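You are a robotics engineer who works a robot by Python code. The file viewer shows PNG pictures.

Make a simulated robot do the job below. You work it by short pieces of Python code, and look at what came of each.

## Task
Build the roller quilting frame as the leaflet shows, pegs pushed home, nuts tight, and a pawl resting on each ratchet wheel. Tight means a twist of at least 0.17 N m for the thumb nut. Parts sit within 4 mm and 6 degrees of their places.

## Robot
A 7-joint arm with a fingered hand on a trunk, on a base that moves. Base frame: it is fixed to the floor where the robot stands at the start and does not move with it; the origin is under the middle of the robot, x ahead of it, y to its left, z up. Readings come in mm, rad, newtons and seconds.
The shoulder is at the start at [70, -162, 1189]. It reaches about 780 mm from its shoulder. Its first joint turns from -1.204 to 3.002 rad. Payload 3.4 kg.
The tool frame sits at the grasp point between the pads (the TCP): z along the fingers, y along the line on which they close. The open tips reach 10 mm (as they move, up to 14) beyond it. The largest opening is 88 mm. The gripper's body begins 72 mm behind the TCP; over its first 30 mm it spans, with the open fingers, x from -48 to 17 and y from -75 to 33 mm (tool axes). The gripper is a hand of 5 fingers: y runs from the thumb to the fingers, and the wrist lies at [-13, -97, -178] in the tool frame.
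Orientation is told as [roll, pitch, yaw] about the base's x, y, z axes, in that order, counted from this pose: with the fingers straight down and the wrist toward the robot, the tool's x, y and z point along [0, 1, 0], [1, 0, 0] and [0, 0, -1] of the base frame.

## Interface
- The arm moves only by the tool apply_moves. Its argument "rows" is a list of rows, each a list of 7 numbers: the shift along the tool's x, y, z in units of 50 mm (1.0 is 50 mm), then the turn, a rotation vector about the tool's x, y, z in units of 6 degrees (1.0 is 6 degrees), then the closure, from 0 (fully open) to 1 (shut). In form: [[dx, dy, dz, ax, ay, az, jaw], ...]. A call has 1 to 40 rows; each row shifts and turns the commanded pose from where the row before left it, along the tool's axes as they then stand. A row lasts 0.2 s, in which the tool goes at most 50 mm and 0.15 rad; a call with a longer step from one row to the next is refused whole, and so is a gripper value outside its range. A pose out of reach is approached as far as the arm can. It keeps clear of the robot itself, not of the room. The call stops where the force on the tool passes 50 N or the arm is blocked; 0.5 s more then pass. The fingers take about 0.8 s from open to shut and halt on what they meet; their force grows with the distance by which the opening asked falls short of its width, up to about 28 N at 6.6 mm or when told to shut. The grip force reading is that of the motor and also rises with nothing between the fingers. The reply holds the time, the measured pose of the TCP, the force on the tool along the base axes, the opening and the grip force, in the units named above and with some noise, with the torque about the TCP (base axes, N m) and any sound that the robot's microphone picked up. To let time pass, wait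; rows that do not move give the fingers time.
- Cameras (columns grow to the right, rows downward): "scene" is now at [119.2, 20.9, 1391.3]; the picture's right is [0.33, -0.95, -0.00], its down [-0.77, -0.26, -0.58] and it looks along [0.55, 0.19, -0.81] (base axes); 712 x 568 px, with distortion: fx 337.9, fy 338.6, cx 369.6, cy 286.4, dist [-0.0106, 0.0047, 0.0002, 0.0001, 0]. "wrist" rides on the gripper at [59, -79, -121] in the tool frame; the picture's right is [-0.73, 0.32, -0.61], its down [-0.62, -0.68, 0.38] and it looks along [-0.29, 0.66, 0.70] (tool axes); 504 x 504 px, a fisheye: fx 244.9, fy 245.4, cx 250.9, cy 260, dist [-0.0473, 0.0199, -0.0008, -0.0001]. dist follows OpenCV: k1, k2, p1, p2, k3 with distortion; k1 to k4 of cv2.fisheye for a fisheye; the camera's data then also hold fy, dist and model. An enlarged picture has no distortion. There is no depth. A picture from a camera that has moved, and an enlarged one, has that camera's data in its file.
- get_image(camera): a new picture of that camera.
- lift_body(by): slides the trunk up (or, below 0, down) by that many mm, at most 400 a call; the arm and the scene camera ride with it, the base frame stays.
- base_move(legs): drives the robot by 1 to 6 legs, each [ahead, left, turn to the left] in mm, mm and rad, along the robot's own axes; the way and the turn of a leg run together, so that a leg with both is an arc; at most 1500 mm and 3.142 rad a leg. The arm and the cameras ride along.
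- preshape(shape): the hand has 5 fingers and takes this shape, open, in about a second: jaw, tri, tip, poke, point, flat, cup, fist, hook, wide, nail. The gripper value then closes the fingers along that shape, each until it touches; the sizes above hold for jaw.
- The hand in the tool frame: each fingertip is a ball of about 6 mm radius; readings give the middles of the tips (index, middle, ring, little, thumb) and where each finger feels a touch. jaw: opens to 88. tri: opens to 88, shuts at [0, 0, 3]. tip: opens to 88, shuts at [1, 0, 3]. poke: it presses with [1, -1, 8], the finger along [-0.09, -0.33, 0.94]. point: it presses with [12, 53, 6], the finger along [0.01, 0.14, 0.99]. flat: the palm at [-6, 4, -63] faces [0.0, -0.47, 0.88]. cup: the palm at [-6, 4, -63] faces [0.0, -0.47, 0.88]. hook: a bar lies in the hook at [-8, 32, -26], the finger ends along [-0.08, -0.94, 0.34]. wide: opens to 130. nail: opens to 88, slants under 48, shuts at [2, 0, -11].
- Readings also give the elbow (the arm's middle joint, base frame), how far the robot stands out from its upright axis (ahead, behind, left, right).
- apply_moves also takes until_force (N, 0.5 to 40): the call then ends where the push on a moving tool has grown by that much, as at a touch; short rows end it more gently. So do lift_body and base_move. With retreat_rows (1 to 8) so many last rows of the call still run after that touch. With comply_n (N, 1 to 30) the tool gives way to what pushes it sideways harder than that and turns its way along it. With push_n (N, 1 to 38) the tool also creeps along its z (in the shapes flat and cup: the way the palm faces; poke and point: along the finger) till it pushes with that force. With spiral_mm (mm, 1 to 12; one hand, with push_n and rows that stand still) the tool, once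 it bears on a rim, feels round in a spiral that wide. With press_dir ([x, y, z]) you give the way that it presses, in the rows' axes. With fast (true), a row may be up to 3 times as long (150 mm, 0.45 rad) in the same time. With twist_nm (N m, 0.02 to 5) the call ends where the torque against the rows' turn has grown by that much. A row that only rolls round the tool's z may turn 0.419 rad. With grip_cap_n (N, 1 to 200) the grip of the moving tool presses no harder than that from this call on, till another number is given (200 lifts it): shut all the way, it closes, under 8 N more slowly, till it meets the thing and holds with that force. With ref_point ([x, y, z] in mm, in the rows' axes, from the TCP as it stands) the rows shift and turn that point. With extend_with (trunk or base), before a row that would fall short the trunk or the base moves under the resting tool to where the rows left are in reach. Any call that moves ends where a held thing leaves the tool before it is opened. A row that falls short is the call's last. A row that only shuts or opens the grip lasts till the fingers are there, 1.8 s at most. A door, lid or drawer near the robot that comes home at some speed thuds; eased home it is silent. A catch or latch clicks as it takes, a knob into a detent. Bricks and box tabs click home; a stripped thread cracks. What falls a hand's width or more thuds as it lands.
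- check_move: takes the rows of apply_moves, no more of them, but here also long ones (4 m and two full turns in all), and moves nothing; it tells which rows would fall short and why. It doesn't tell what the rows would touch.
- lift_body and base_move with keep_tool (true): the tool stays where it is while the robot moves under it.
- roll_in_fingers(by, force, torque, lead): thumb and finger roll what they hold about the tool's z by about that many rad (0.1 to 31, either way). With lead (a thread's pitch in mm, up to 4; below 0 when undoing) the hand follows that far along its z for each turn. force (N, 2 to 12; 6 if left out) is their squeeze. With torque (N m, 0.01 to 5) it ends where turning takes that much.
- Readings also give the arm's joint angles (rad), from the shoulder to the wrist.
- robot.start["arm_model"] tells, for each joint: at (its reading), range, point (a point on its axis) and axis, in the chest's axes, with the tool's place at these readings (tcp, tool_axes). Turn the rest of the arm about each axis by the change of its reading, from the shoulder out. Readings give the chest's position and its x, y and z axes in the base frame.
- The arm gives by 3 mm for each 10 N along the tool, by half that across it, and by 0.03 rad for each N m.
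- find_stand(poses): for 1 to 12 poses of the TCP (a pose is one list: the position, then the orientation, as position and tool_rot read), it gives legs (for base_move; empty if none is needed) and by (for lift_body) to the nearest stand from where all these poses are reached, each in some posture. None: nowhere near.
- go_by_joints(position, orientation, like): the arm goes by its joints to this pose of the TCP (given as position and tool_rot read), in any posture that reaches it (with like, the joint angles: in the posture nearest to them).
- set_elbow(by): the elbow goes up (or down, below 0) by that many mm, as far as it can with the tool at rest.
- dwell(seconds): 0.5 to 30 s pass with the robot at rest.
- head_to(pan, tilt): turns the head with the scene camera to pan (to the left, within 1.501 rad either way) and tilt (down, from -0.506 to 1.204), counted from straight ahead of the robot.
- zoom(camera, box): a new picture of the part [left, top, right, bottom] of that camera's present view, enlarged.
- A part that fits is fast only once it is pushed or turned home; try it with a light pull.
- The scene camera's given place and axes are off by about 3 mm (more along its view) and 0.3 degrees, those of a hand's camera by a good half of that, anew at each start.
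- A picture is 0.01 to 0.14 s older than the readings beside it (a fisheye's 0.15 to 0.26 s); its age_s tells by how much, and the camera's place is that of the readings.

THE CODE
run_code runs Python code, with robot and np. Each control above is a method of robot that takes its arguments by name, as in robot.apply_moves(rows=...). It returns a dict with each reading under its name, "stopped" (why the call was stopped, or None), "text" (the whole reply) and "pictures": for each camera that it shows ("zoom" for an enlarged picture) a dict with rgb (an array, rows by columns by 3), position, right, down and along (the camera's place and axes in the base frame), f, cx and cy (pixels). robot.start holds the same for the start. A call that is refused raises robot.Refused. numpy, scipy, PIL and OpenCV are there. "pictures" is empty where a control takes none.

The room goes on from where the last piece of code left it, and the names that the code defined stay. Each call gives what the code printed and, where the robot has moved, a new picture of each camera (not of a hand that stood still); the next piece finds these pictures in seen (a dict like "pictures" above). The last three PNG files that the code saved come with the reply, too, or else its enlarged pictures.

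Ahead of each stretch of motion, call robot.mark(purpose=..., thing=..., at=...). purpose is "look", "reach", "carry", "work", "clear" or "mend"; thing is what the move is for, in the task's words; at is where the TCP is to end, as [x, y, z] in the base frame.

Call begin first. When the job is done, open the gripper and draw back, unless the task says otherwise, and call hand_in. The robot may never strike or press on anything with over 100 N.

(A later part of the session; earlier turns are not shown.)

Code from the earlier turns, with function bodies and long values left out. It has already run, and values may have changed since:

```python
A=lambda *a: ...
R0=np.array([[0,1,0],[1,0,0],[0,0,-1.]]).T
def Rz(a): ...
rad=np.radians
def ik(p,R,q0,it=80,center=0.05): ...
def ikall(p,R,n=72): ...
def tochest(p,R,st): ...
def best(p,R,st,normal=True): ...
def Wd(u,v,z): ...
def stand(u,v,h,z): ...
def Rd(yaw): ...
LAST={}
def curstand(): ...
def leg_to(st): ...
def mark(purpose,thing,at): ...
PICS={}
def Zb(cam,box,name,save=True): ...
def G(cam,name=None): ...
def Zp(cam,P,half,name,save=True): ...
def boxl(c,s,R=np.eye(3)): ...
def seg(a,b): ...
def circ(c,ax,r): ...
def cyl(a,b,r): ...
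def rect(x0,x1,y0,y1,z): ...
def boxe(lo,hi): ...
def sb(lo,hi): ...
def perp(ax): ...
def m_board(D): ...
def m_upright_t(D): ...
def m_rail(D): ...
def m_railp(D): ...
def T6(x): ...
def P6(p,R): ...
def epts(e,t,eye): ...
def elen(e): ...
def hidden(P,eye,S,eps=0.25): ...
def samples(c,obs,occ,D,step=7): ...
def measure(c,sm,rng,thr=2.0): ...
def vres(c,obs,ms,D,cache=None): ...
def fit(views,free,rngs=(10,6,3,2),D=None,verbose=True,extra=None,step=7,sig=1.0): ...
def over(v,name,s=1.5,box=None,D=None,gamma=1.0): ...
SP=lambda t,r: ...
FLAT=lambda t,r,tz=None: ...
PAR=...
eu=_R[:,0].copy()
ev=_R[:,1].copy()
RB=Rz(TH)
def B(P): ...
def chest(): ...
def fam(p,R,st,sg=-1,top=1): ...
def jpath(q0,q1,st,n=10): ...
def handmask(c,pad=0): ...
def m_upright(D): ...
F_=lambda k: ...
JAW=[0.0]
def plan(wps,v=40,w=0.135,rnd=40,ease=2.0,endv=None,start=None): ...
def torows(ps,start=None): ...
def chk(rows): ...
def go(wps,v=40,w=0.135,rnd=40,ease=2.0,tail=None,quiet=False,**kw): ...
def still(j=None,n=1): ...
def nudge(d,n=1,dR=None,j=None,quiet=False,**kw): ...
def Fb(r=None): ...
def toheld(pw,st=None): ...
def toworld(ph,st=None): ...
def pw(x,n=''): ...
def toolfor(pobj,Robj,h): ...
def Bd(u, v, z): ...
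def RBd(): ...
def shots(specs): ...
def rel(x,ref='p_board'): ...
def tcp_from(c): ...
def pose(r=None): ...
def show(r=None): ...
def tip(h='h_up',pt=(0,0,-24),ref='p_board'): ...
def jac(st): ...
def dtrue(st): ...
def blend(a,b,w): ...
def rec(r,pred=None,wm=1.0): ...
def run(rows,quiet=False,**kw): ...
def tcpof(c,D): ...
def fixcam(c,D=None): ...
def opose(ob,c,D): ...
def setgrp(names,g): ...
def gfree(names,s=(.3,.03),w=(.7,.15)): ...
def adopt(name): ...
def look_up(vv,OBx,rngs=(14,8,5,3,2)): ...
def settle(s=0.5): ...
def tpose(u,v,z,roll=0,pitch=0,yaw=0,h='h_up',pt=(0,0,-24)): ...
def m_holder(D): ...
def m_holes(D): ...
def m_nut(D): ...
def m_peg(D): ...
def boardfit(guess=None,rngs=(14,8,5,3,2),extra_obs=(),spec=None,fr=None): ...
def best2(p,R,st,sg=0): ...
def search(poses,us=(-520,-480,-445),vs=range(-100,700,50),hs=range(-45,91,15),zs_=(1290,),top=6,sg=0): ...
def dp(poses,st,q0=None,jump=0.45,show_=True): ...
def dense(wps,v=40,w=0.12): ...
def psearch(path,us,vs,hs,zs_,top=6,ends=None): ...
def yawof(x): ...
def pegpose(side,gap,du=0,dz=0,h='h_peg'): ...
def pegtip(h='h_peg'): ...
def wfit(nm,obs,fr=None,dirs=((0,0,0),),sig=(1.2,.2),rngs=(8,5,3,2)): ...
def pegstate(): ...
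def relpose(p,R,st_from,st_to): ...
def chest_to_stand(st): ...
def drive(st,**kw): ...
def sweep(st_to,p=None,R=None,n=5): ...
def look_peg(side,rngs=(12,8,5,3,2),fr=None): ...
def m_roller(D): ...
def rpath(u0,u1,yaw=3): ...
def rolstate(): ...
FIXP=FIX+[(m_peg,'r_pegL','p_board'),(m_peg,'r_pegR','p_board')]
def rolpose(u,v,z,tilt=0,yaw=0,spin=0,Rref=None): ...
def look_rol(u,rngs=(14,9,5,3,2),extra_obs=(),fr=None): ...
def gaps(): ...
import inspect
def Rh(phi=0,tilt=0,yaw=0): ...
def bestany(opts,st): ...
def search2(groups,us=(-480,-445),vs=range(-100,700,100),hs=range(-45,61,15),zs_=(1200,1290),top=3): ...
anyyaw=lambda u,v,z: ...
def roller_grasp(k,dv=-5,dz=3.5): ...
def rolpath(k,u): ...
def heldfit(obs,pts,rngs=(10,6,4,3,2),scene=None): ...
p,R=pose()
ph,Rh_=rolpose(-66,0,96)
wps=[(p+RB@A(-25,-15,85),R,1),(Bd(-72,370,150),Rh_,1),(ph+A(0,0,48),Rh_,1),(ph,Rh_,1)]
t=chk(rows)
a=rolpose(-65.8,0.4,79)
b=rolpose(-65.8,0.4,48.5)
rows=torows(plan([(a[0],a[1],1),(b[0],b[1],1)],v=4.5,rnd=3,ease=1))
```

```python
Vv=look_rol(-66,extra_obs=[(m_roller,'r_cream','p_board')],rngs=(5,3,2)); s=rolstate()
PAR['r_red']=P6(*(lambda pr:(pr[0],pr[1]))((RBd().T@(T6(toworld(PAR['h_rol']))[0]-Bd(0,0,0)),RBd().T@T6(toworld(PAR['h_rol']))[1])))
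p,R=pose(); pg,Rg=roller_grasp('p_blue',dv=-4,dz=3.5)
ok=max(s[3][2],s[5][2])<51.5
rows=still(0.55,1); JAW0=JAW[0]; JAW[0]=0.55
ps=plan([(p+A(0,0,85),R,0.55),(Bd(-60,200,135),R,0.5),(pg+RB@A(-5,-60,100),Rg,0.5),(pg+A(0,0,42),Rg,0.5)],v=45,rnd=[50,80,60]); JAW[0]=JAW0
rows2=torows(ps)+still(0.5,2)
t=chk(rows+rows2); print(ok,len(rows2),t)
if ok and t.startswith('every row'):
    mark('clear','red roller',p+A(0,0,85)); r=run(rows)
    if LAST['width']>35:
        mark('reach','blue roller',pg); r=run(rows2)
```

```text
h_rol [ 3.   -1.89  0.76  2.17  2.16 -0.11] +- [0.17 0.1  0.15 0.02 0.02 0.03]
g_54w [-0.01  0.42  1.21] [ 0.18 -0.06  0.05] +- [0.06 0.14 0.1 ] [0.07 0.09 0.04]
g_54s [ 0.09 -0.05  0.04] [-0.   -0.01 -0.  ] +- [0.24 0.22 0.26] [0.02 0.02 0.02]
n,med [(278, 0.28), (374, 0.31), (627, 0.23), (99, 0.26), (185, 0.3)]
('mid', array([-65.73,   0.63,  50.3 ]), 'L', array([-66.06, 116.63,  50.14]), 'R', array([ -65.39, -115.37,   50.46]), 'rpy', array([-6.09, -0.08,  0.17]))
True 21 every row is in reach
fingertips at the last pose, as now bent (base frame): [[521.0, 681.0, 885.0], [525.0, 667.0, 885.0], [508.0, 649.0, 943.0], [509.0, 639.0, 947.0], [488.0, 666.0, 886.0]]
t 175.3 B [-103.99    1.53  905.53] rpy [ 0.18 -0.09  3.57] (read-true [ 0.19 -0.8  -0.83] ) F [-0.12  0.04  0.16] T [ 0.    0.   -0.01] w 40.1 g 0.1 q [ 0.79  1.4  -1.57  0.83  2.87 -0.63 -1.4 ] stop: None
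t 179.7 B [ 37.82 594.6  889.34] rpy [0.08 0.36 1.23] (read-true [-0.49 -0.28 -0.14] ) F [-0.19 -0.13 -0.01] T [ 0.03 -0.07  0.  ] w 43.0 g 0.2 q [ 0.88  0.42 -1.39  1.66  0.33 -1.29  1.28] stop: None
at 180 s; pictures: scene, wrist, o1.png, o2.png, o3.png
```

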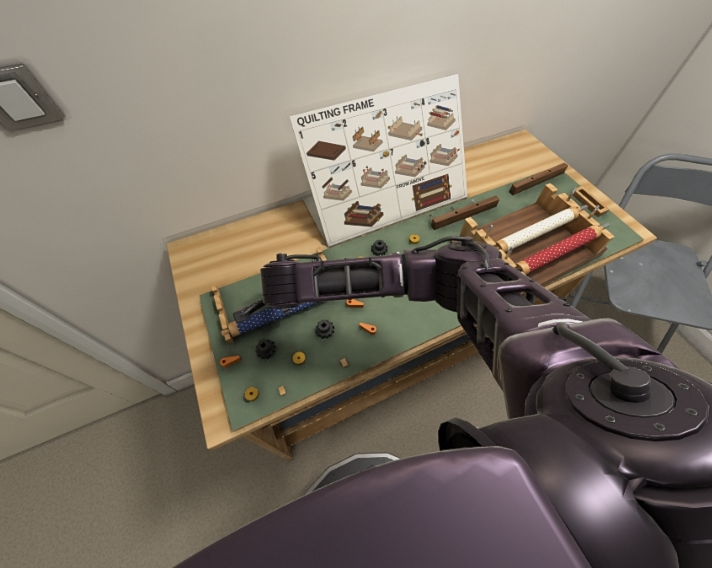

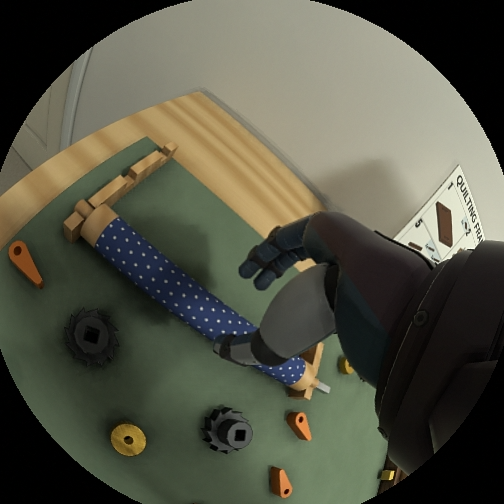

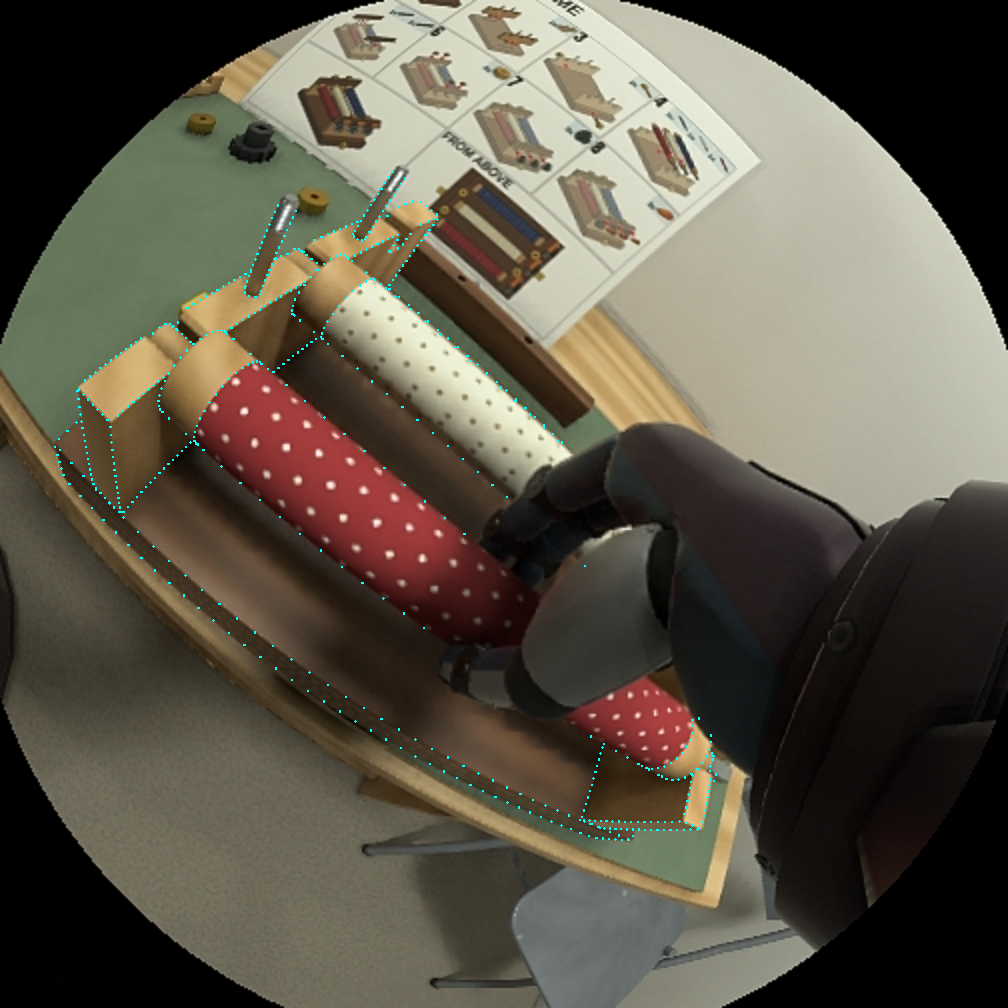

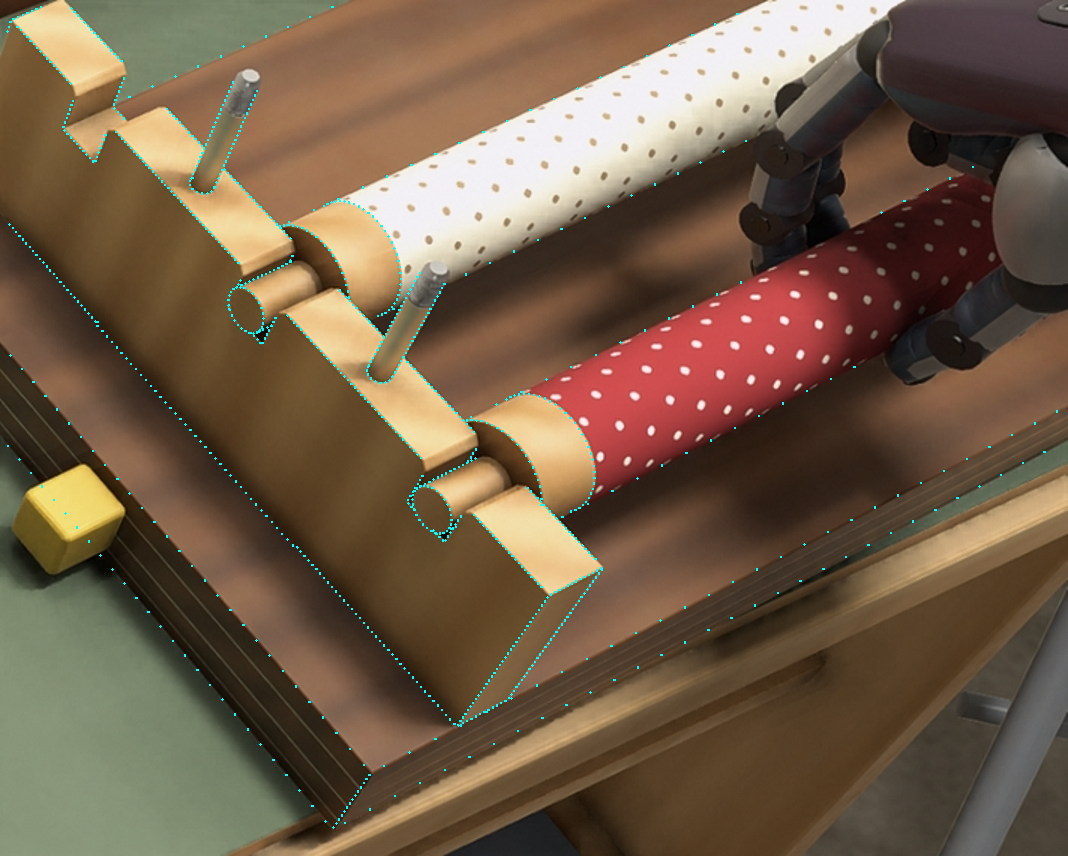

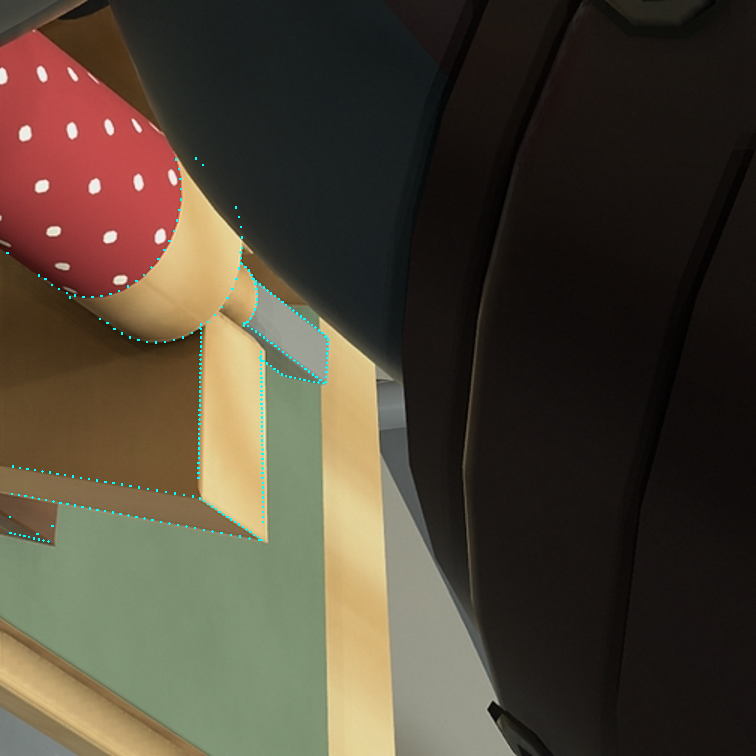

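```python
OBr=[(m_roller,'p_blue')]
nm=shots([('wrist',None,0),('scene',Wd(20,640,844),75),('wrist',Wd(39,700,844),70),('wrist',Wd(39,470,844),55),('wrist',Wd(-28,662,836),45),('wrist',Wd(-35,537,836),42),('wrist',Wd(-10,458,832),42),('wrist',Wd(-85,430,832),42),('wrist',Wd(-22,735,832),45),('wrist',Wd(-75,608,832),42)])
nmBlue=nm
Vv=[(PICS[k],OBr) for k in nm[:4]]
wfit(nm,OBr)
fit(Vv,{'p_blue':[.5,.5,.2,0,rad(5),rad(.2)],**gfree(nm,w=(1,.15))},rngs=(6,4,3,2))
adopt(nm[0]); print(B(pose()[0]))
pg,Rg=roller_grasp('p_blue',dv=-3,dz=3.0)
rows=torows(plan([(pg+A(0,0,22),Rg,0.53),(pg,Rg,0.55)],v=14,rnd=10))+still(0.55,1)+still(1,1)
r=run(rows,grip_cap_n=12); print(LAST['fingertips'])
tc=LAST.get('touch')
if not r['stopped'] and 20<LAST['width']<28 and all(abs(tc[i][2]-2.5)<3 for i in(0,1,4)):
    PAR['h_rol']=toheld(PAR['p_blue']); print(PAR['h_rol'][:3])
    p,R=pose(); mark('carry','blue roller',Bd(66,-4,53))
    r=go([(p+A(0,0,60),R,1)],v=16,tail=still(1,2)); print(LAST['fingertips'])
    Vv=heldfit([],None)
```

```text
p_blue [ 38.52 598.47 844.41] rpy [ 0.15 -1.13  0.85] +- [0.36 0.35 0.19] [0.   1.5  0.11]
g_55w [ 0.65  0.94 -0.19] [ 0.02 -0.01  0.08] +- [0.38 0.41 0.29] [0.13 0.15 0.1 ]
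g_55s [-0.05  0.02 -0.02] [0.   0.01 0.  ] +- [0.27 0.27 0.29] [0.03 0.02 0.03]
n,med [(77, 0.42), (84, 0.18), (70, 0.22), (69, 0.25)]
[ 38.66 595.38 889.15]
t 182.7 B [ 38.5  595.28 847.19] rpy [-0.03  0.03  0.86] (read-true [-0.23 -0.45 -1.39] ) F [ 0.38 -0.12 -0.02] T [-0.02 -0.04 -0.01] w 24.7 g 12.0 q [ 0.81  0.38 -1.41  1.53  0.24 -1.18  1.31] stop: None
    {'touch': [[7.6, 14.4, 2.1], [-7.0, 14.0, 2.0], None, None, [0.2, -15.3, 2.2]]}
[[7.9, 17.0, 3.1], [-7.0, 18.0, 3.9], [-21.1, -6.2, -51.3], [-30.3, -7.4, -56.4], [0.0, -18.7, 2.8]]
[3.19 0.07 2.78]
t 184.7 B [ 38.53 595.3  907.16] rpy [-0.05  0.06  0.86] (read-true [0.35 0.01 0.24] ) F [ 0.03 -0.33 -1.31] T [0.   0.   0.02] w 24.2 g 11.8 q [ 0.89  0.42 -1.37  1.7   0.34 -1.34  1.28] stop: None
    {'touch': [[8.2, 14.0, 1.7], [-8.1, 14.0, 2.3], None, None, [0.4, -15.1, 2.5]]}
[[7.9, 17.0, 3.1], [-7.0, 18.0, 3.9], [-21.5, -4.0, -54.3], [-30.8, -4.4, -59.0], [0.0, -18.7, 2.8]]
h_rol [ 3.29 -1.51  0.85  2.22  2.19 -0.05] +- [0.19 0.11 0.17 0.02 0.02 0.03]
g_56w [0.29 0.02 0.12] [-0. -0. -0.] +- [0.63 0.54 0.84] [0.14 0.15 0.12]
g_56s [-0.03 -0.   -0.01] [-0.  0.  0.] +- [0.29 0.29 0.3 ] [0.03 0.03 0.03]
n,med [(81, 0.27), (81, 0.13), (96, 0.34), (73, 0.28)]
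roller [ 37.26 598.52 906.42] [-2.42  0.22  1.7 ]
at 185 s; pictures: scene, wrist, o1.png
```

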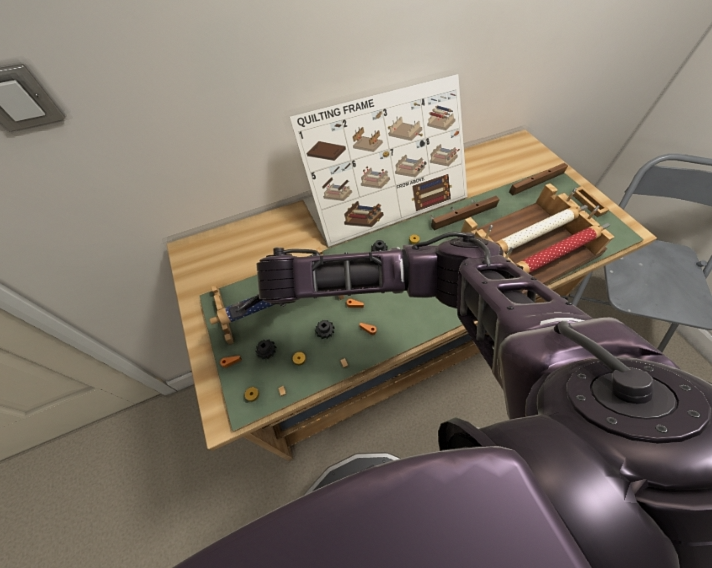

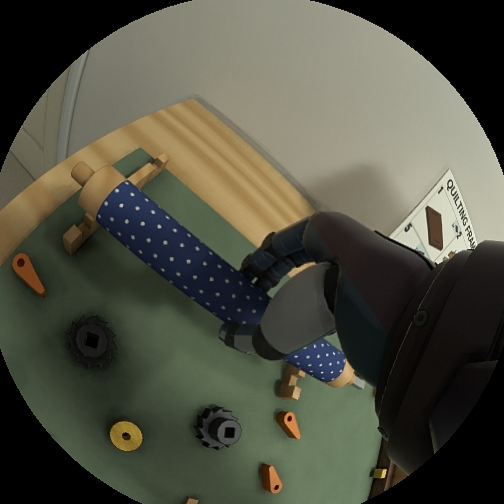

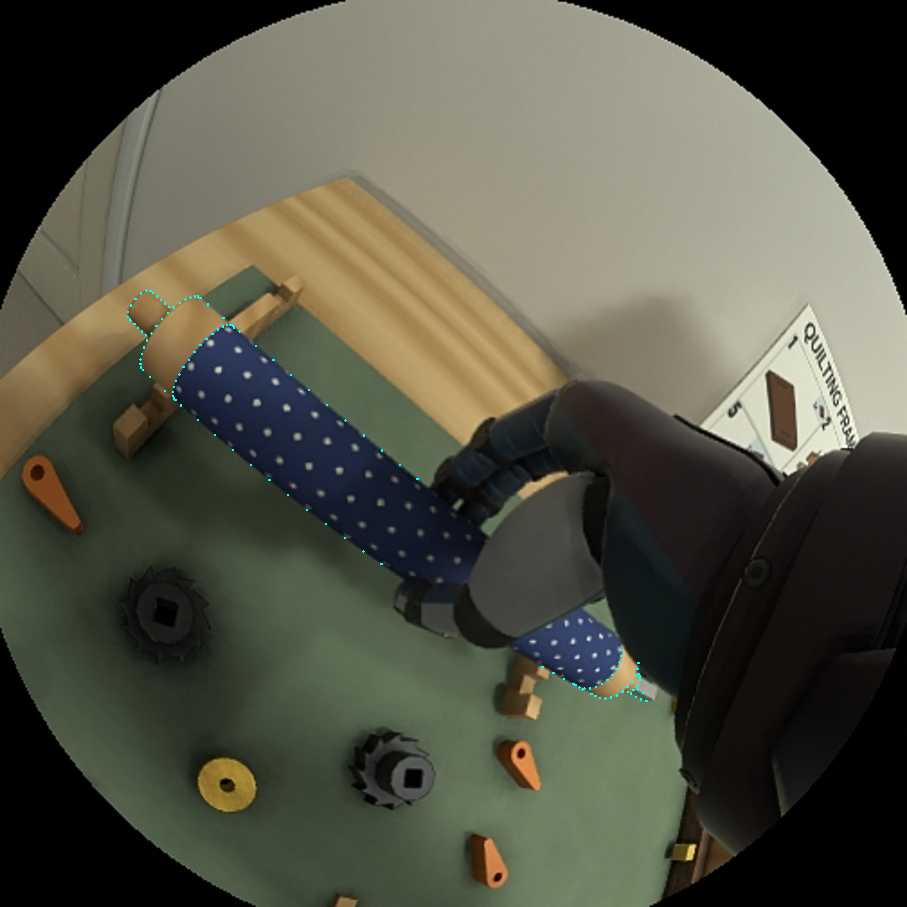

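```python
nmBlue2=shots([('wrist',None,0),('wrist',Wd(-28,662,836),45),('wrist',Wd(-35,537,836),42),('wrist',Wd(-10,458,832),42),('wrist',Wd(-85,430,832),42),('wrist',Wd(-22,735,832),45),('wrist',Wd(-75,608,832),42)])
Rp=RBd()@R0; Rm90=RBd()@Rz(rad(-90))@R0
path=dense([(Bd(66,-3,140),Rp),(Bd(66,-3,51),Rp),(Bd(66,-3,110),Rp),(Wd(123.5,72,930),Rd(1)),(Wd(123.5,72,850),Rd(1)),(Wd(123.5,72,990),Rd(1)),(Bd(-7,-125,140),Rm90),(Bd(-7,-125,80),Rm90)])
o=psearch(path,(-520,-480,-450),range(250,575,50),(-30,-15,0,15),(1288,),top=8,ends=[path[3],path[-1],(Wd(123.5,72,850),Rd(1))])
o=psearch(path,(-520,-480,-450),range(250,575,50),(-30,-15,0,15),(1200,),top=4,ends=[path[3],path[-1],(Wd(123.5,72,850),Rd(1))])
```

```text
(0.37, (-450, 500, 0, 1288), array([ 1.2,  1.4, -1.6,  1.3,  1.8, -0.6, -0.3]), array([ 1.3,  1.3, -1.9,  1.1,  1. , -1. ,  1.7]))
   (0.33, (-520, 450, 15, 1288), array([-0.4,  1.4,  0.2,  1.3,  1.6, -0.7, -0.1]), array([ 1.2,  0.5,  1.9,  1.1, -1.5, -0.7,  0.2]))
   (0.32, (-520, 300, 15, 1288), array([ 1.8,  0.1,  2.2,  1.8, -0.9, -1. , -2.1]), array([ 1.5,  0.1,  2.1,  1.6, -1.5, -0.4,  0.1]))
   (0.32, (-520, 400, 15, 1288), array([ 1.8,  0.4,  2.2,  1.5, -1.1, -1.1, -2. ]), array([ 1.2,  0.3,  1.9,  1.3, -1.4, -0.7,  0.1]))
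   (0.32, (-480, 450, 0, 1288), array([ 1.8,  0.2,  2.2,  1.4, -1.1, -1. , -2. ]), array([ 1.4,  0.2,  2. ,  1.2, -1.6, -0.5,  0.1]))
   (0.31, (-520, 350, 15, 1288), array([ 1.8,  0.3,  2.2,  1.7, -1. , -1.1, -2. ]), array([ 1.4,  0.2,  2. ,  1.5, -1.4, -0.6,  0.1]))
   (0.31, (-480, 400, 0, 1288), array([ 1.7,  0. ,  2.2,  1.6, -1. , -1.1, -2. ]), array([ 1.5,  0. ,  2.1,  1.4, -1.6, -0.4,  0. ]))
   (0.31, (-480, 500, 15, 1288), array([-0.6,  1.3,  0.6,  1.3,  1.6, -0.8, -0.4]), array([-0.2,  1.4, -0.2,  1. ,  0.9, -1. ,  1.6]))
Traceback (most recent call last):
  File "code133", line 5, in <module>
    o=psearch(path,(-520,-480,-450),range(250,575,50),(-30,-15,0,15),(1200,),top=4,ends=[path[3],path[-1],(Wd(123.5,72,850),Rd(1))])
                                                                                                           ~~^^^^^^^^^^^^^^
  File "code12", line 40, in Wd
    def Wd(u,v,z): return A(o[0],o[1],0)+u*eu+v*ev+A(0,0,z)
                          ~^^^^^^^^^^^^^
ValueError: setting an array element with a sequence. The requested array has an inhomogeneous shape after 1 dimensions. The detected shape was (3,) + inhomogeneous part.
at 185 s; pictures: 746_zoom.png, 748_zoom.png, 750_zoom.png
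```

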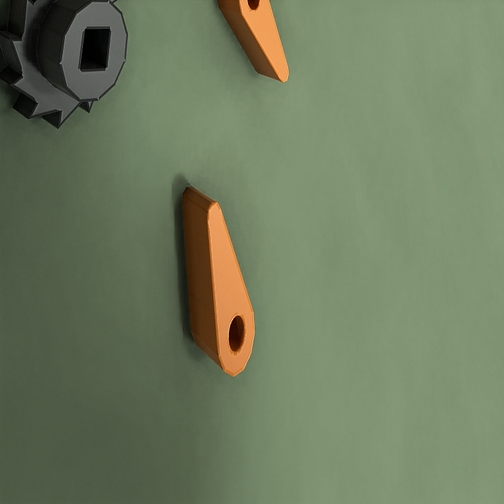

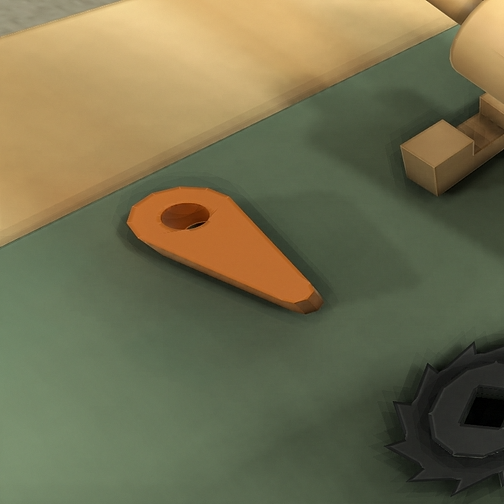

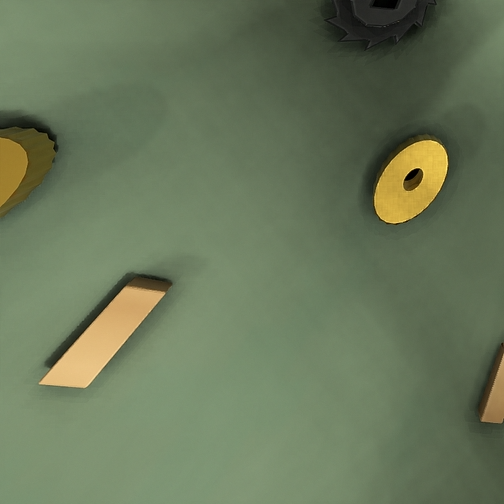

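```python
o=(PAR['p_blue'][:3]-RB@A(38.52,598.47,844.41))[:2].copy(); ORG=o.copy()
print(o,B(PAR['p_board'][:3]),B(PAR['p_red'][:3]),B(PAR['p_board0'][:3]))
import builtins,types
def gl(co):
    import dis
    s_={i.argval for i in dis.get_instructions(co) if i.opname in('LOAD_GLOBAL','LOAD_NAME')}
    for k in co.co_consts:
        if isinstance(k,types.CodeType): s_|=gl(k)
    return s_
used={}
for k,v in list(globals().items()):
    if inspect.isfunction(v) and v.__globals__ is globals():
        for n in gl(v.__code__):
            if n in globals() and not callable(globals()[n]) and not inspect.ismodule(globals()[n]): used.setdefault(n,[]).append(k)
print({k:v[:4] for k,v in used.items()})
def Wd(u,v,z): return A(ORG[0],ORG[1],0)+RB@A(u,v,z)
def B(P): return RB.T@(A(P)-A(ORG[0],ORG[1],0))
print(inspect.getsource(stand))
```

```text
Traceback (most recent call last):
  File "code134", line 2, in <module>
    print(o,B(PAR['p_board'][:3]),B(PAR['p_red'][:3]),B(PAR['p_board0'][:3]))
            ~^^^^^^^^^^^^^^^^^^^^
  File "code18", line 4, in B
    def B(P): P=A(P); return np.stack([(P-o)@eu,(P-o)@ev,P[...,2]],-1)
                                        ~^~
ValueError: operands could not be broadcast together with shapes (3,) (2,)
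at 185 s; pictures: none, as the robot has not moved
```

```python
o=A(ORG[0],ORG[1],0)
print(o,B(PAR['p_board'][:3]),B(PAR['p_red'][:3]),B(PAR['p_board0'][:3]),eu,ev,RB)
import builtins,types,dis
def gl(co):
    s_={i.argval for i in dis.get_instructions(co) if i.opname in('LOAD_GLOBAL','LOAD_NAME')}
    for k in co.co_consts:
        if isinstance(k,types.CodeType): s_|=gl(k)
    return s_
def Wd(u,v,z): return A(ORG[0],ORG[1],0)+RB@A(u,v,z)
def B(P): return (A(P)-A(ORG[0],ORG[1],0))@RB
used={}
for k,v in list(globals().items()):
    if inspect.isfunction(v) and v.__globals__ is globals():
        for n in gl(v.__code__):
            if n in globals() and not callable(globals()[n]) and not inspect.ismodule(globals()[n]): used.setdefault(n,[]).append(k)
print({k:v[:4] for k,v in used.items()})
print(B(PAR['p_board'][:3]),B(Wd(1,2,3)))
```

```text
[594.42  80.61   0.  ] [-40.46   7.85 854.51] [ 90.63 599.6  844.32] [ -0.97  -0.75 854.38] [0.98 0.21 0.  ] [-0.21  0.98  0.  ] [[ 0.98 -0.21  0.  ]
 [ 0.21  0.98  0.  ]
 [ 0.    0.    1.  ]]
{'robot': ['Z', 'rec', 'mark', 'Zb'], 'R0': ['rpy2R', 'R2rpy', 'Rd', 'roller_grasp'], 'RB': ['B', 'Wd', 'show', 'nudge'], 'ORG': ['B', 'Wd'], 'ja': ['fk'], 'q_at': ['fk'], 'jp': ['fk'], 'T0': ['fk'], 'qlim': ['ik', 'ikall'], 'SH': ['ikall'], 'E0': ['ikall'], 'TW': ['ikall'], 'F0': ['ikall'], '_Rt0': ['ikall'], 'TH': ['stand', 'Rd', 'fit', 'jpath'], 'PAR': ['v', 'fixcam', 'fit', 'over'], 'LAST': ['rec', 'pose', 'show', 'curstand'], 'PICS': ['Zb', 'G', 'setgrp', 'F_'], 'MR': ['fixcam', 'tcp_from'], 'MT': ['fixcam', 'tcp_from'], 'JAW': ['plan', 'run', 'still', 'nudge'], 'NG': ['shots'], 'OCC': ['boardfit'], 'OB': ['boardfit'], 'PL': ['pegpose', 'pegtip'], 'FIX': ['look_peg', 'pegstate', 'look_rol'], 'Z6': ['wfit', 'pegstate']}
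[-40.46   7.85 854.51] [1. 2. 3.]
at 185 s; pictures: none, as the robot has not moved
```

```python
ends=[path[3],path[-1],(Wd(123.5,72,850),Rd(1))]
res=psearch(path,(-500,-470,-450),range(425,600,25),(-15,0,10,20),(1288,1240,1190),top=14,ends=ends)
```

```text
(0.41, (-500, 450, 20, 1190), array([ 2.3,  0.7,  2.1,  1.5, -1.6, -0.9, -2. ]), array([ 1.6,  0.6,  1.9,  1.4, -1.6, -0.6, -0.1]))
   (0.41, (-500, 475, 20, 1190), array([ 2.3,  0.8,  2.1,  1.4, -1.7, -0.9, -1.9]), array([ 1.6,  0.7,  1.9,  1.2, -1.6, -0.6, -0.1]))
   (0.4, (-500, 425, 20, 1190), array([ 2.3,  0.6,  2.1,  1.6, -1.5, -0.9, -2. ]), array([ 1.6,  0.5,  1.8,  1.5, -1.5, -0.7, -0.2]))
   (0.4, (-500, 500, 20, 1190), array([ 2.3,  0.8,  2.1,  1.3, -1.8, -0.9, -1.8]), array([ 1.6,  0.8,  1.9,  1.1, -1.7, -0.6,  0. ]))
   (0.4, (-470, 425, 20, 1190), array([ 2.4,  0.6,  2. ,  1.7, -1.5, -0.8, -2.1]), array([ 1.6,  0.5,  1.9,  1.6, -1.4, -0.6, -0.4]))
   (0.4, (-470, 500, 20, 1190), array([ 2.4,  0.8,  2. ,  1.4, -1.7, -0.9, -1.9]), array([ 1.6,  0.7,  1.9,  1.2, -1.6, -0.6, -0.2]))
   (0.39, (-470, 450, 20, 1190), array([ 2.4,  0.7,  2. ,  1.6, -1.6, -0.9, -2.1]), array([ 1.6,  0.6,  1.9,  1.5, -1.4, -0.7, -0.3]))
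   (0.39, (-470, 475, 20, 1190), array([ 2.4,  0.7,  2. ,  1.5, -1.7, -0.9, -2. ]), array([ 1.6,  0.7,  1.9,  1.4, -1.5, -0.6, -0.3]))
   (0.38, (-500, 525, 20, 1190), array([ 2.3,  0.9,  2.1,  1.1, -1.9, -0.9, -1.7]), array([ 1.5,  0.8,  1.9,  0.9, -1.7, -0.7,  0.1]))
   (0.38, (-470, 525, 20, 1190), array([ 2.4,  0.9,  2. ,  1.3, -1.8, -0.9, -1.9]), array([ 1.6,  0.8,  1.9,  1.1, -1.7, -0.6, -0.1]))
   (0.38, (-470, 550, 20, 1190), array([ 2.5,  1. ,  2. ,  1.1, -2. , -0.9, -1.7]), array([ 1.4,  0.9,  1.9,  0.9, -1.6, -0.7,  0. ]))
   (0.38, (-450, 450, 20, 1190), array([ 2.4,  0.7,  2. ,  1.7, -1.6, -0.9, -2.1]), array([ 1.6,  0.6,  1.9,  1.6, -1.4, -0.6, -0.4]))
   (0.38, (-450, 475, 20, 1190), array([ 2.4,  0.7,  1.9,  1.6, -1.6, -0.9, -2.1]), array([ 1.6,  0.7,  1.9,  1.4, -1.4, -0.7, -0.4]))
   (0.38, (-450, 525, 20, 1190), array([ 2.5,  0.9,  1.9,  1.3, -1.8, -0.9, -1.9]), array([ 1.5,  0.8,  1.9,  1.2, -1.5, -0.7, -0.2]))
at 185 s; pictures: none, as the robot has not moved
```

```python
def after(st,pr=None):
    """hand pose after a drive to st"""
    p,R=pr or pose(); c=chest(); pc,Rc=tochest(p,R,c); Q=Rz(st[2]); return Q@pc+A(st[0],st[1],st[3]),Q@Rc
def test(st,wps,pr=None):
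    s0=after(st,pr) if st is not None else pose()
    rows=torows([(p,R,1) for p,R in wps],start=s0)
    return robot.check_move(rows=rows)['text']
W=[(Wd(35,380,1000),Rp),(Bd(66,-3,145),Rp),(Bd(66,-3,51),Rp),(Bd(66,-3,110),Rp),(Wd(123.5,72,930),Rd(1)),(Wd(123.5,72,850),Rd(1)),(Wd(123.5,72,990),Rd(1)),(Bd(70,-50,150),RBd()@Rz(rad(-45))@R0),(Bd(-7,-125,140),Rm90),(Bd(-7,-125,80),Rm90)]
zc=chest()[3]
for c_ in [(-450,500,0),(-450,450,0),(-470,500,10),(-450,400,0),(-450,500,-15),(-450,425,-15),(-450,450,15),(-450,350,0)]:
    print(c_,test(stand(*c_,zc),W)[:420].split('\nfingertips')[0])
```

```text
(-450, 500, 0) every row is in reach
(-450, 450, 0) every row is in reach
(-470, 500, 10) every row is in reach
(-450, 400, 0) every row is in reach
(-450, 500, -15) would fall short: row 6 (row 6: the arm is stretched; short by 22.0 mm and 0.0 rad; another posture of the arm reaches the last pose; with extend_with the robot looks for a place from which the rows are in reach)
(-450, 425, -15) every row is in reach
(-450, 450, 15) every row is in reach
(-450, 350, 0) every row is in reach
at 185 s; pictures: scene, wrist
```

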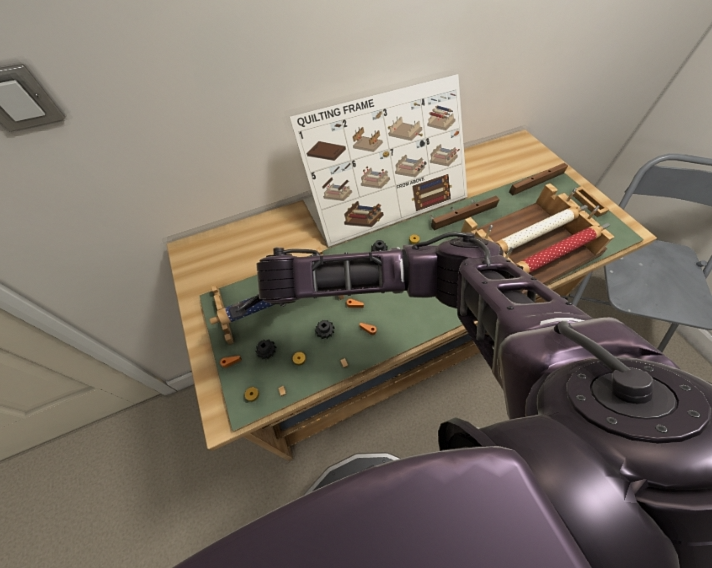

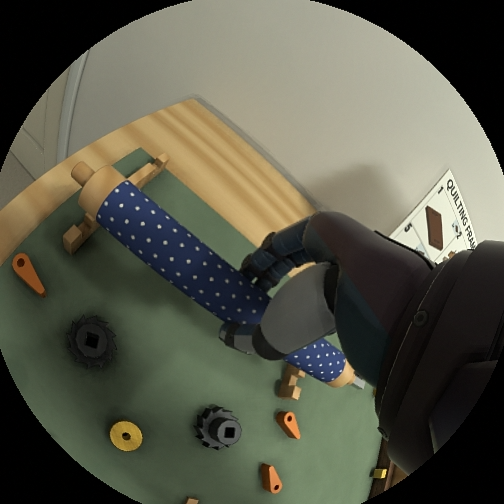

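```python
Rp90=RBd()@Rz(rad(90))@R0
W2=W+[(Bd(-7,-125,150),Rm90),(Wd(60,-160,990),Rd(-40)),(Wd(149,-189,930),Rd(4)),(Wd(149,-189,850),Rd(4)),(Wd(149,-189,990),Rd(4))]
Wa=W2+[(Bd(70,0,150),RBd()@Rz(rad(-45))@R0),(Bd(0,125,140),Rm90),(Bd(0,125,80),Rm90)]
Wb=W2+[(Bd(70,0,150),RBd()@Rz(rad(45))@R0),(Bd(0,125,140),Rp90),(Bd(0,125,80),Rp90)]
for c_ in [(-450,350,0),(-450,300,0),(-450,250,0),(-450,200,0),(-450,300,15),(-450,200,15),(-450,150,15),(-450,100,15),(-450,300,-15)]:
    for nm_,W_ in (('a',Wa),('b',Wb)):
        print(c_,nm_,test(stand(*c_,zc),W_)[:230].split('\nfingertips')[0])
```

```text
(-450, 350, 0) a would fall short: row 13, 14, 15, 17, 18 (row 13: the arm is stretched; short by 29.0 mm and 0.192 rad; another posture of the arm reaches the last pose; with extend_with the robot looks for a place from which the rows are in reac
(-450, 350, 0) b would fall short: row 13, 14, 15 (row 13: the arm is stretched; short by 29.0 mm and 0.192 rad; another posture of the arm reaches the last pose; with extend_with the robot looks for a place from which the rows are in reach)
finge
(-450, 300, 0) a would fall short: row 11, 13, 14, 15, 17, 18 (row 11: joint 3, 6 at its end (1 is at the shoulder); short by 5.0 mm and 0.0 rad; another posture of the arm reaches the last pose; with extend_with the robot looks for a place from w
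(-450, 300, 0) b would fall short: row 11, 13, 14, 15 (row 11: joint 3, 6 at its end (1 is at the shoulder); short by 5.0 mm and 0.0 rad; another posture of the arm reaches the last pose; with extend_with the robot looks for a place from which the
(-450, 250, 0) a would fall short: row 9, 11, 14, 17, 18 (row 9: joint 3, 6 at its end (1 is at the shoulder); short by 9.0 mm and 0.07 rad; another posture of the arm reaches the last pose; with extend_with the robot looks for a place from which 
(-450, 250, 0) b would fall short: row 9, 11, 14 (row 9: joint 3, 6 at its end (1 is at the shoulder); short by 9.0 mm and 0.07 rad; another posture of the arm reaches the last pose; with extend_with the robot looks for a place from which the rows
(-450, 200, 0) a would fall short: row 9, 11, 17, 18 (row 9: joint 3, 6 at its end (1 is at the shoulder); short by 10.0 mm and 0.07 rad; another posture of the arm reaches the last pose; with extend_with the robot looks for a place from which the
(-450, 200, 0) b would fall short: row 9, 11 (row 9: joint 3, 6 at its end (1 is at the shoulder); short by 10.0 mm and 0.07 rad; another posture of the arm reaches the last pose; with extend_with the robot looks for a place from which the rows ar
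(-450, 300, 15) a would fall short: row 14, 15, 17, 18 (row 14: the arm is stretched; short by 61.0 mm and 0.0 rad; another posture of the arm reaches the last pose; with extend_with the robot looks for a place from which the rows are in reach)
fin
(-450, 300, 15) b would fall short: row 14, 15 (row 14: the arm is stretched; short by 61.0 mm and 0.0 rad; another posture of the arm reaches the last pose; with extend_with the robot looks for a place from which the rows are in reach)
(-450, 200, 15) a would fall short: row 9, 10, 11, 12, 17, 18 (row 9: joint 3, 6 at its end (1 is at the shoulder); short by 93.0 mm and 0.681 rad; another posture of the arm reaches the last pose; with extend_with the robot looks for a place from 
(-450, 200, 15) b would fall short: row 9, 10, 11, 12 (row 9: joint 3, 6 at its end (1 is at the shoulder); short by 93.0 mm and 0.681 rad; another posture of the arm reaches the last pose; with extend_with the robot looks for a place from which th
(-450, 150, 15) a would fall short: row 9, 10, 11, 12, 17, 18 (row 9: joint 3, 6 at its end (1 is at the shoulder); short by 94.0 mm and 0.681 rad; another posture of the arm reaches the last pose; with extend_with the robot looks for a place from 
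(-450, 150, 15) b would fall short: row 9, 10, 11, 12 (row 9: joint 3, 6 at its end (1 is at the shoulder); short by 94.0 mm and 0.681 rad; another posture of the arm reaches the last pose; with extend_with the robot looks for a place from which th
(-450, 100, 15) a would fall short: row 9, 10, 11, 12, 17, 18 (row 9: joint 3, 6 at its end (1 is at the shoulder); short by 83.0 mm and 0.593 rad; another posture of the arm reaches the last pose; with extend_with the robot looks for a place from 
(-450, 100, 15) b would fall short: row 9, 10, 11, 12 (row 9: joint 3, 6 at its end (1 is at the shoulder); short by 83.0 mm and 0.593 rad; another posture of the arm reaches the last pose; with extend_with the robot looks for a place from which th
(-450, 300, -15) a would fall short: row 13, 14, 15 (row 13: the arm is stretched; short by 27.0 mm and 0.175 rad; another posture of the arm reaches the last pose; with extend_with the robot looks for a place from which the rows are in reach)
finge
(-450, 300, -15) b would fall short: row 13, 14, 15 (row 13: the arm is stretched; short by 27.0 mm and 0.175 rad; another posture of the arm reaches the last pose; with extend_with the robot looks for a place from which the rows are in reach)
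finge
at 185 s; pictures: scene, wrist
```

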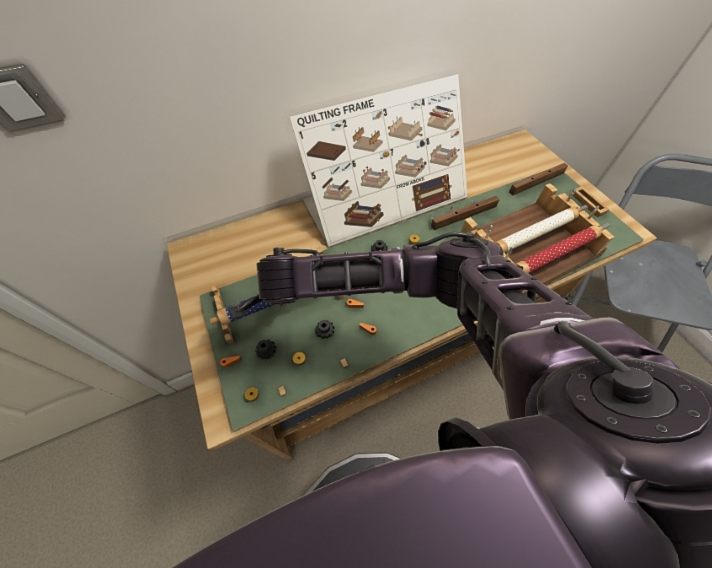

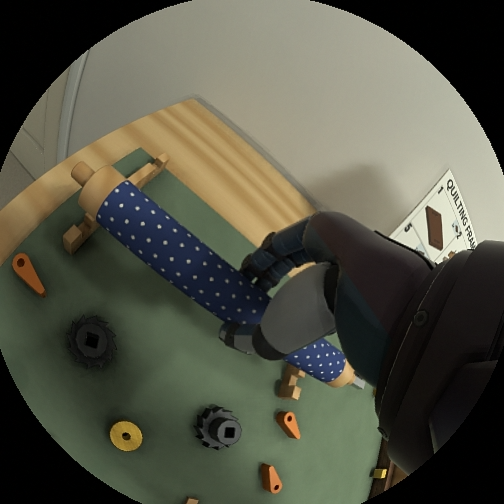

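```python
st=stand(-457,430,0,zc); print(sweep(st))
r=drive(st); print(LAST['fingertips'])
```

```text
[([-469.0, 610.0], [39.0, 595.0, 907.0]), ([-467.0, 574.0], [41.0, 560.0, 907.0]), ([-465.0, 538.0], [44.0, 525.0, 907.0]), ([-462.0, 502.0], [46.0, 490.0, 907.0]), ([-460.0, 466.0], [49.0, 455.0, 907.0]), ([-457.0, 430.0], [51.0, 419.0, 907.0])]
t 186.4 B [ 50.81 421.32 906.31] rpy [-0.29  0.07  1.36] (read-true [ 0.08 -0.07 -0.11] ) F [-0.53 -0.09 -0.3 ] T [-0.02  0.01  0.01] w 24.2 g 11.9 q [ 0.89  0.42 -1.37  1.7   0.34 -1.34  1.28] stop: None
    {'touch': [[7.8, 14.2, 2.3], [-7.1, 14.2, 0.8], None, None, [2.0, -14.9, 2.3]]}
stand [-457.36  430.29 1286.9 ] 0.1
[[7.9, 17.0, 3.1], [-7.3, 16.9, 2.4], [-21.5, -4.0, -54.3], [-30.8, -4.4, -59.0], [1.8, -19.1, 2.9]]
at 186 s; pictures: scene, wrist
```

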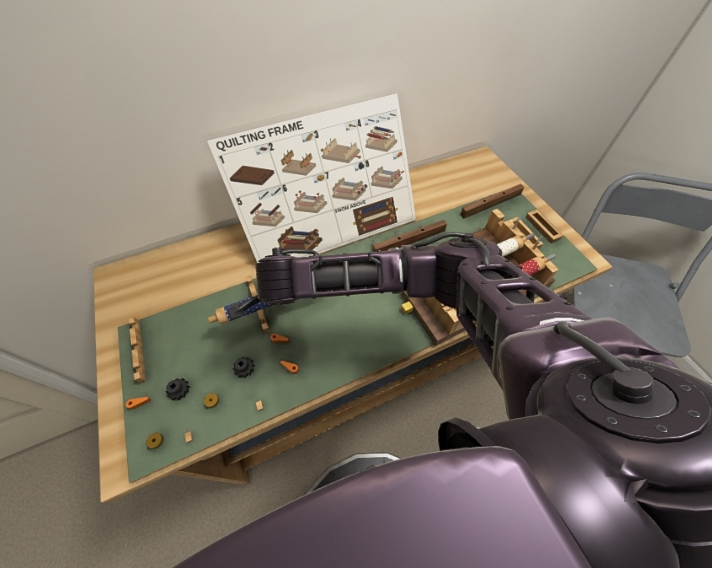

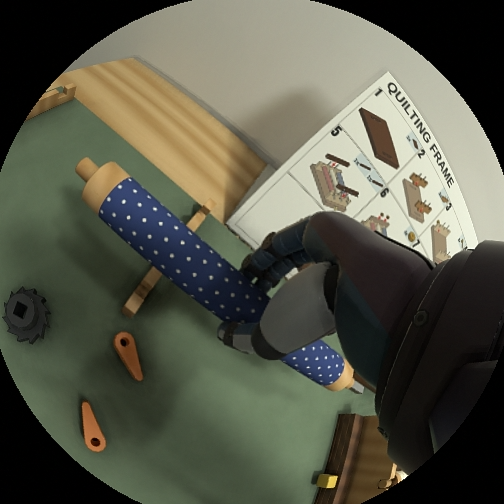

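```python
Vv=heldfit([],None,rngs=(24,16,10,6,4,3,2))
p,R=pose(); q_,Q_=T6(PAR['h_rol']); print('axis in tool',Q_[:,1])
```

```text
h_rol [ 3.81 -1.53  0.85  2.18  2.22 -0.07] +- [0.2  0.12 0.16 0.02 0.02 0.04]
g_58w [0.16 0.89 0.39] [-0.01 -0.    0.02] +- [0.63 0.55 0.84] [0.14 0.15 0.12]
g_58s [-0.01 -0.08 -0.03] [-0.01  0.   -0.01] +- [0.29 0.29 0.3 ] [0.03 0.03 0.03]
n,med [(85, 0.22), (79, 0.18), (106, 0.29), (74, 0.3)]
roller [ 49.53 425.92 905.83] [-3.02  0.08  0.39]
axis in tool [ 1.    0.02 -0.01]
at 186 s; pictures: o1.png
```

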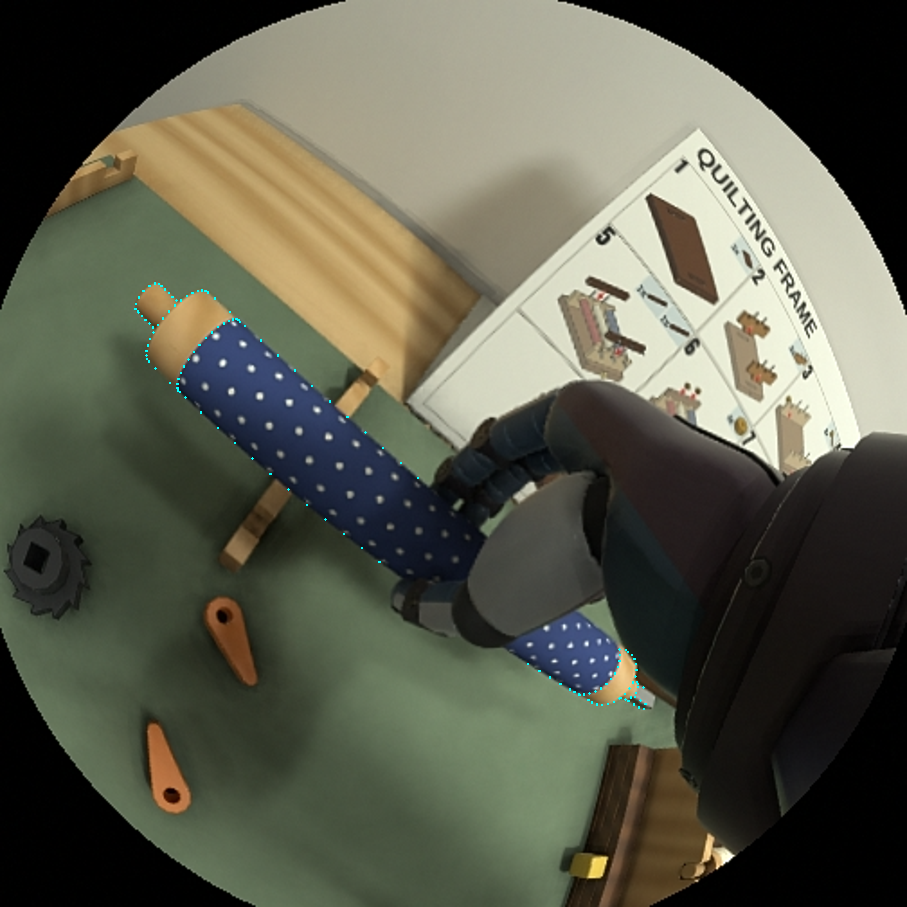

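```python
nmMid=shots([('wrist',None,0),('wrist',Wd(-35,537,836),45),('wrist',Wd(-10,458,832),42),('wrist',Wd(-85,440,832),42)])
p,R=pose(); ph,Rq=rolpose(66.2,0.3,96)
wps=[(p+RB@A(-10,-30,85),R,1),(Bd(70,250,142),Rq,1),(ph+A(0,0,44),Rq,1),(ph,Rq,1)]
rows=torows(plan(wps,v=34,rnd=[55,60,42],ease=3))+still(1,2)
t=chk(rows); print(len(rows),t)
if t.startswith('every row'):
    r=run(rows); print(LAST['fingertips'])
    FC=FIXP+[(m_roller,'r_cream','p_board'),(m_roller,'r_red','p_board')]
    Vv=look_rol(66,extra_obs=FC[-2:],rngs=(10,7,5,3,2),fr={'p_board':FLAT(1,.3,.2)}); print(gaps())
```

```text
21 every row is in reach
fingertips at the last pose, as now bent (base frame): [[634.0, 105.0, 947.0], [638.0, 90.0, 947.0], [622.0, 71.0, 1005.0], [625.0, 62.0, 1009.0], [601.0, 88.0, 948.0]]
t 190.7 B [ 26.62   4.42 950.35] rpy [-0.43  0.02  4.58] (read-true [-0.52 -0.04 -0.05] ) F [ 0.39 -0.31 -0.93] T [ 0.01 -0.02 -0.01] w 23.3 g 12.1 q [ 1.15  1.35 -1.62  1.52  1.33 -0.47  0.23] stop: None
    {'touch': [[6.8, 13.7, 2.6], [-6.7, 14.2, 2.5], None, None, [0.0, -14.3, 1.7]]}
[[8.2, 17.6, 3.8], [-7.3, 16.9, 2.4], [-21.5, -4.0, -54.3], [-30.8, -4.4, -59.0], [-0.1, -18.8, 2.4]]
h_rol [ 3.32 -2.18  2.74  2.17  2.18 -0.06] +- [0.14 0.12 0.17 0.02 0.02 0.04]
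g_60w [ 1.03  0.65 -0.53] [-0.01  0.01  0.01] +- [0.39 0.39 0.21] [0.08 0.09 0.05]
g_60s [-0.09 -0.06 -0.03] [-0.    0.   -0.01] +- [0.28 0.28 0.25] [0.02 0.02 0.03]
p_board [-40.54   7.88 854.54] rpy [0.   0.   3.52] +- [0.39 0.36 0.18] [0.   0.   0.04]
n,med [(289, 0.36), (358, 0.41), (473, 0.23), (307, 0.28), (220, 0.27)]
('mid', array([65.74, -3.97, 92.51]), 'L', array([ 64.38, 111.98,  89.54]), 'R', array([  67.1 , -119.93,   95.47]), 'rpy', array([-4.42, -1.46,  0.67]))
('inner faces', array([ 117.45, -116.67]), 'gap L', np.float64(5.47), 'gap R', np.float64(-3.26))
at 191 s; pictures: scene, wrist, o1.png, o2.png, o3.png
```

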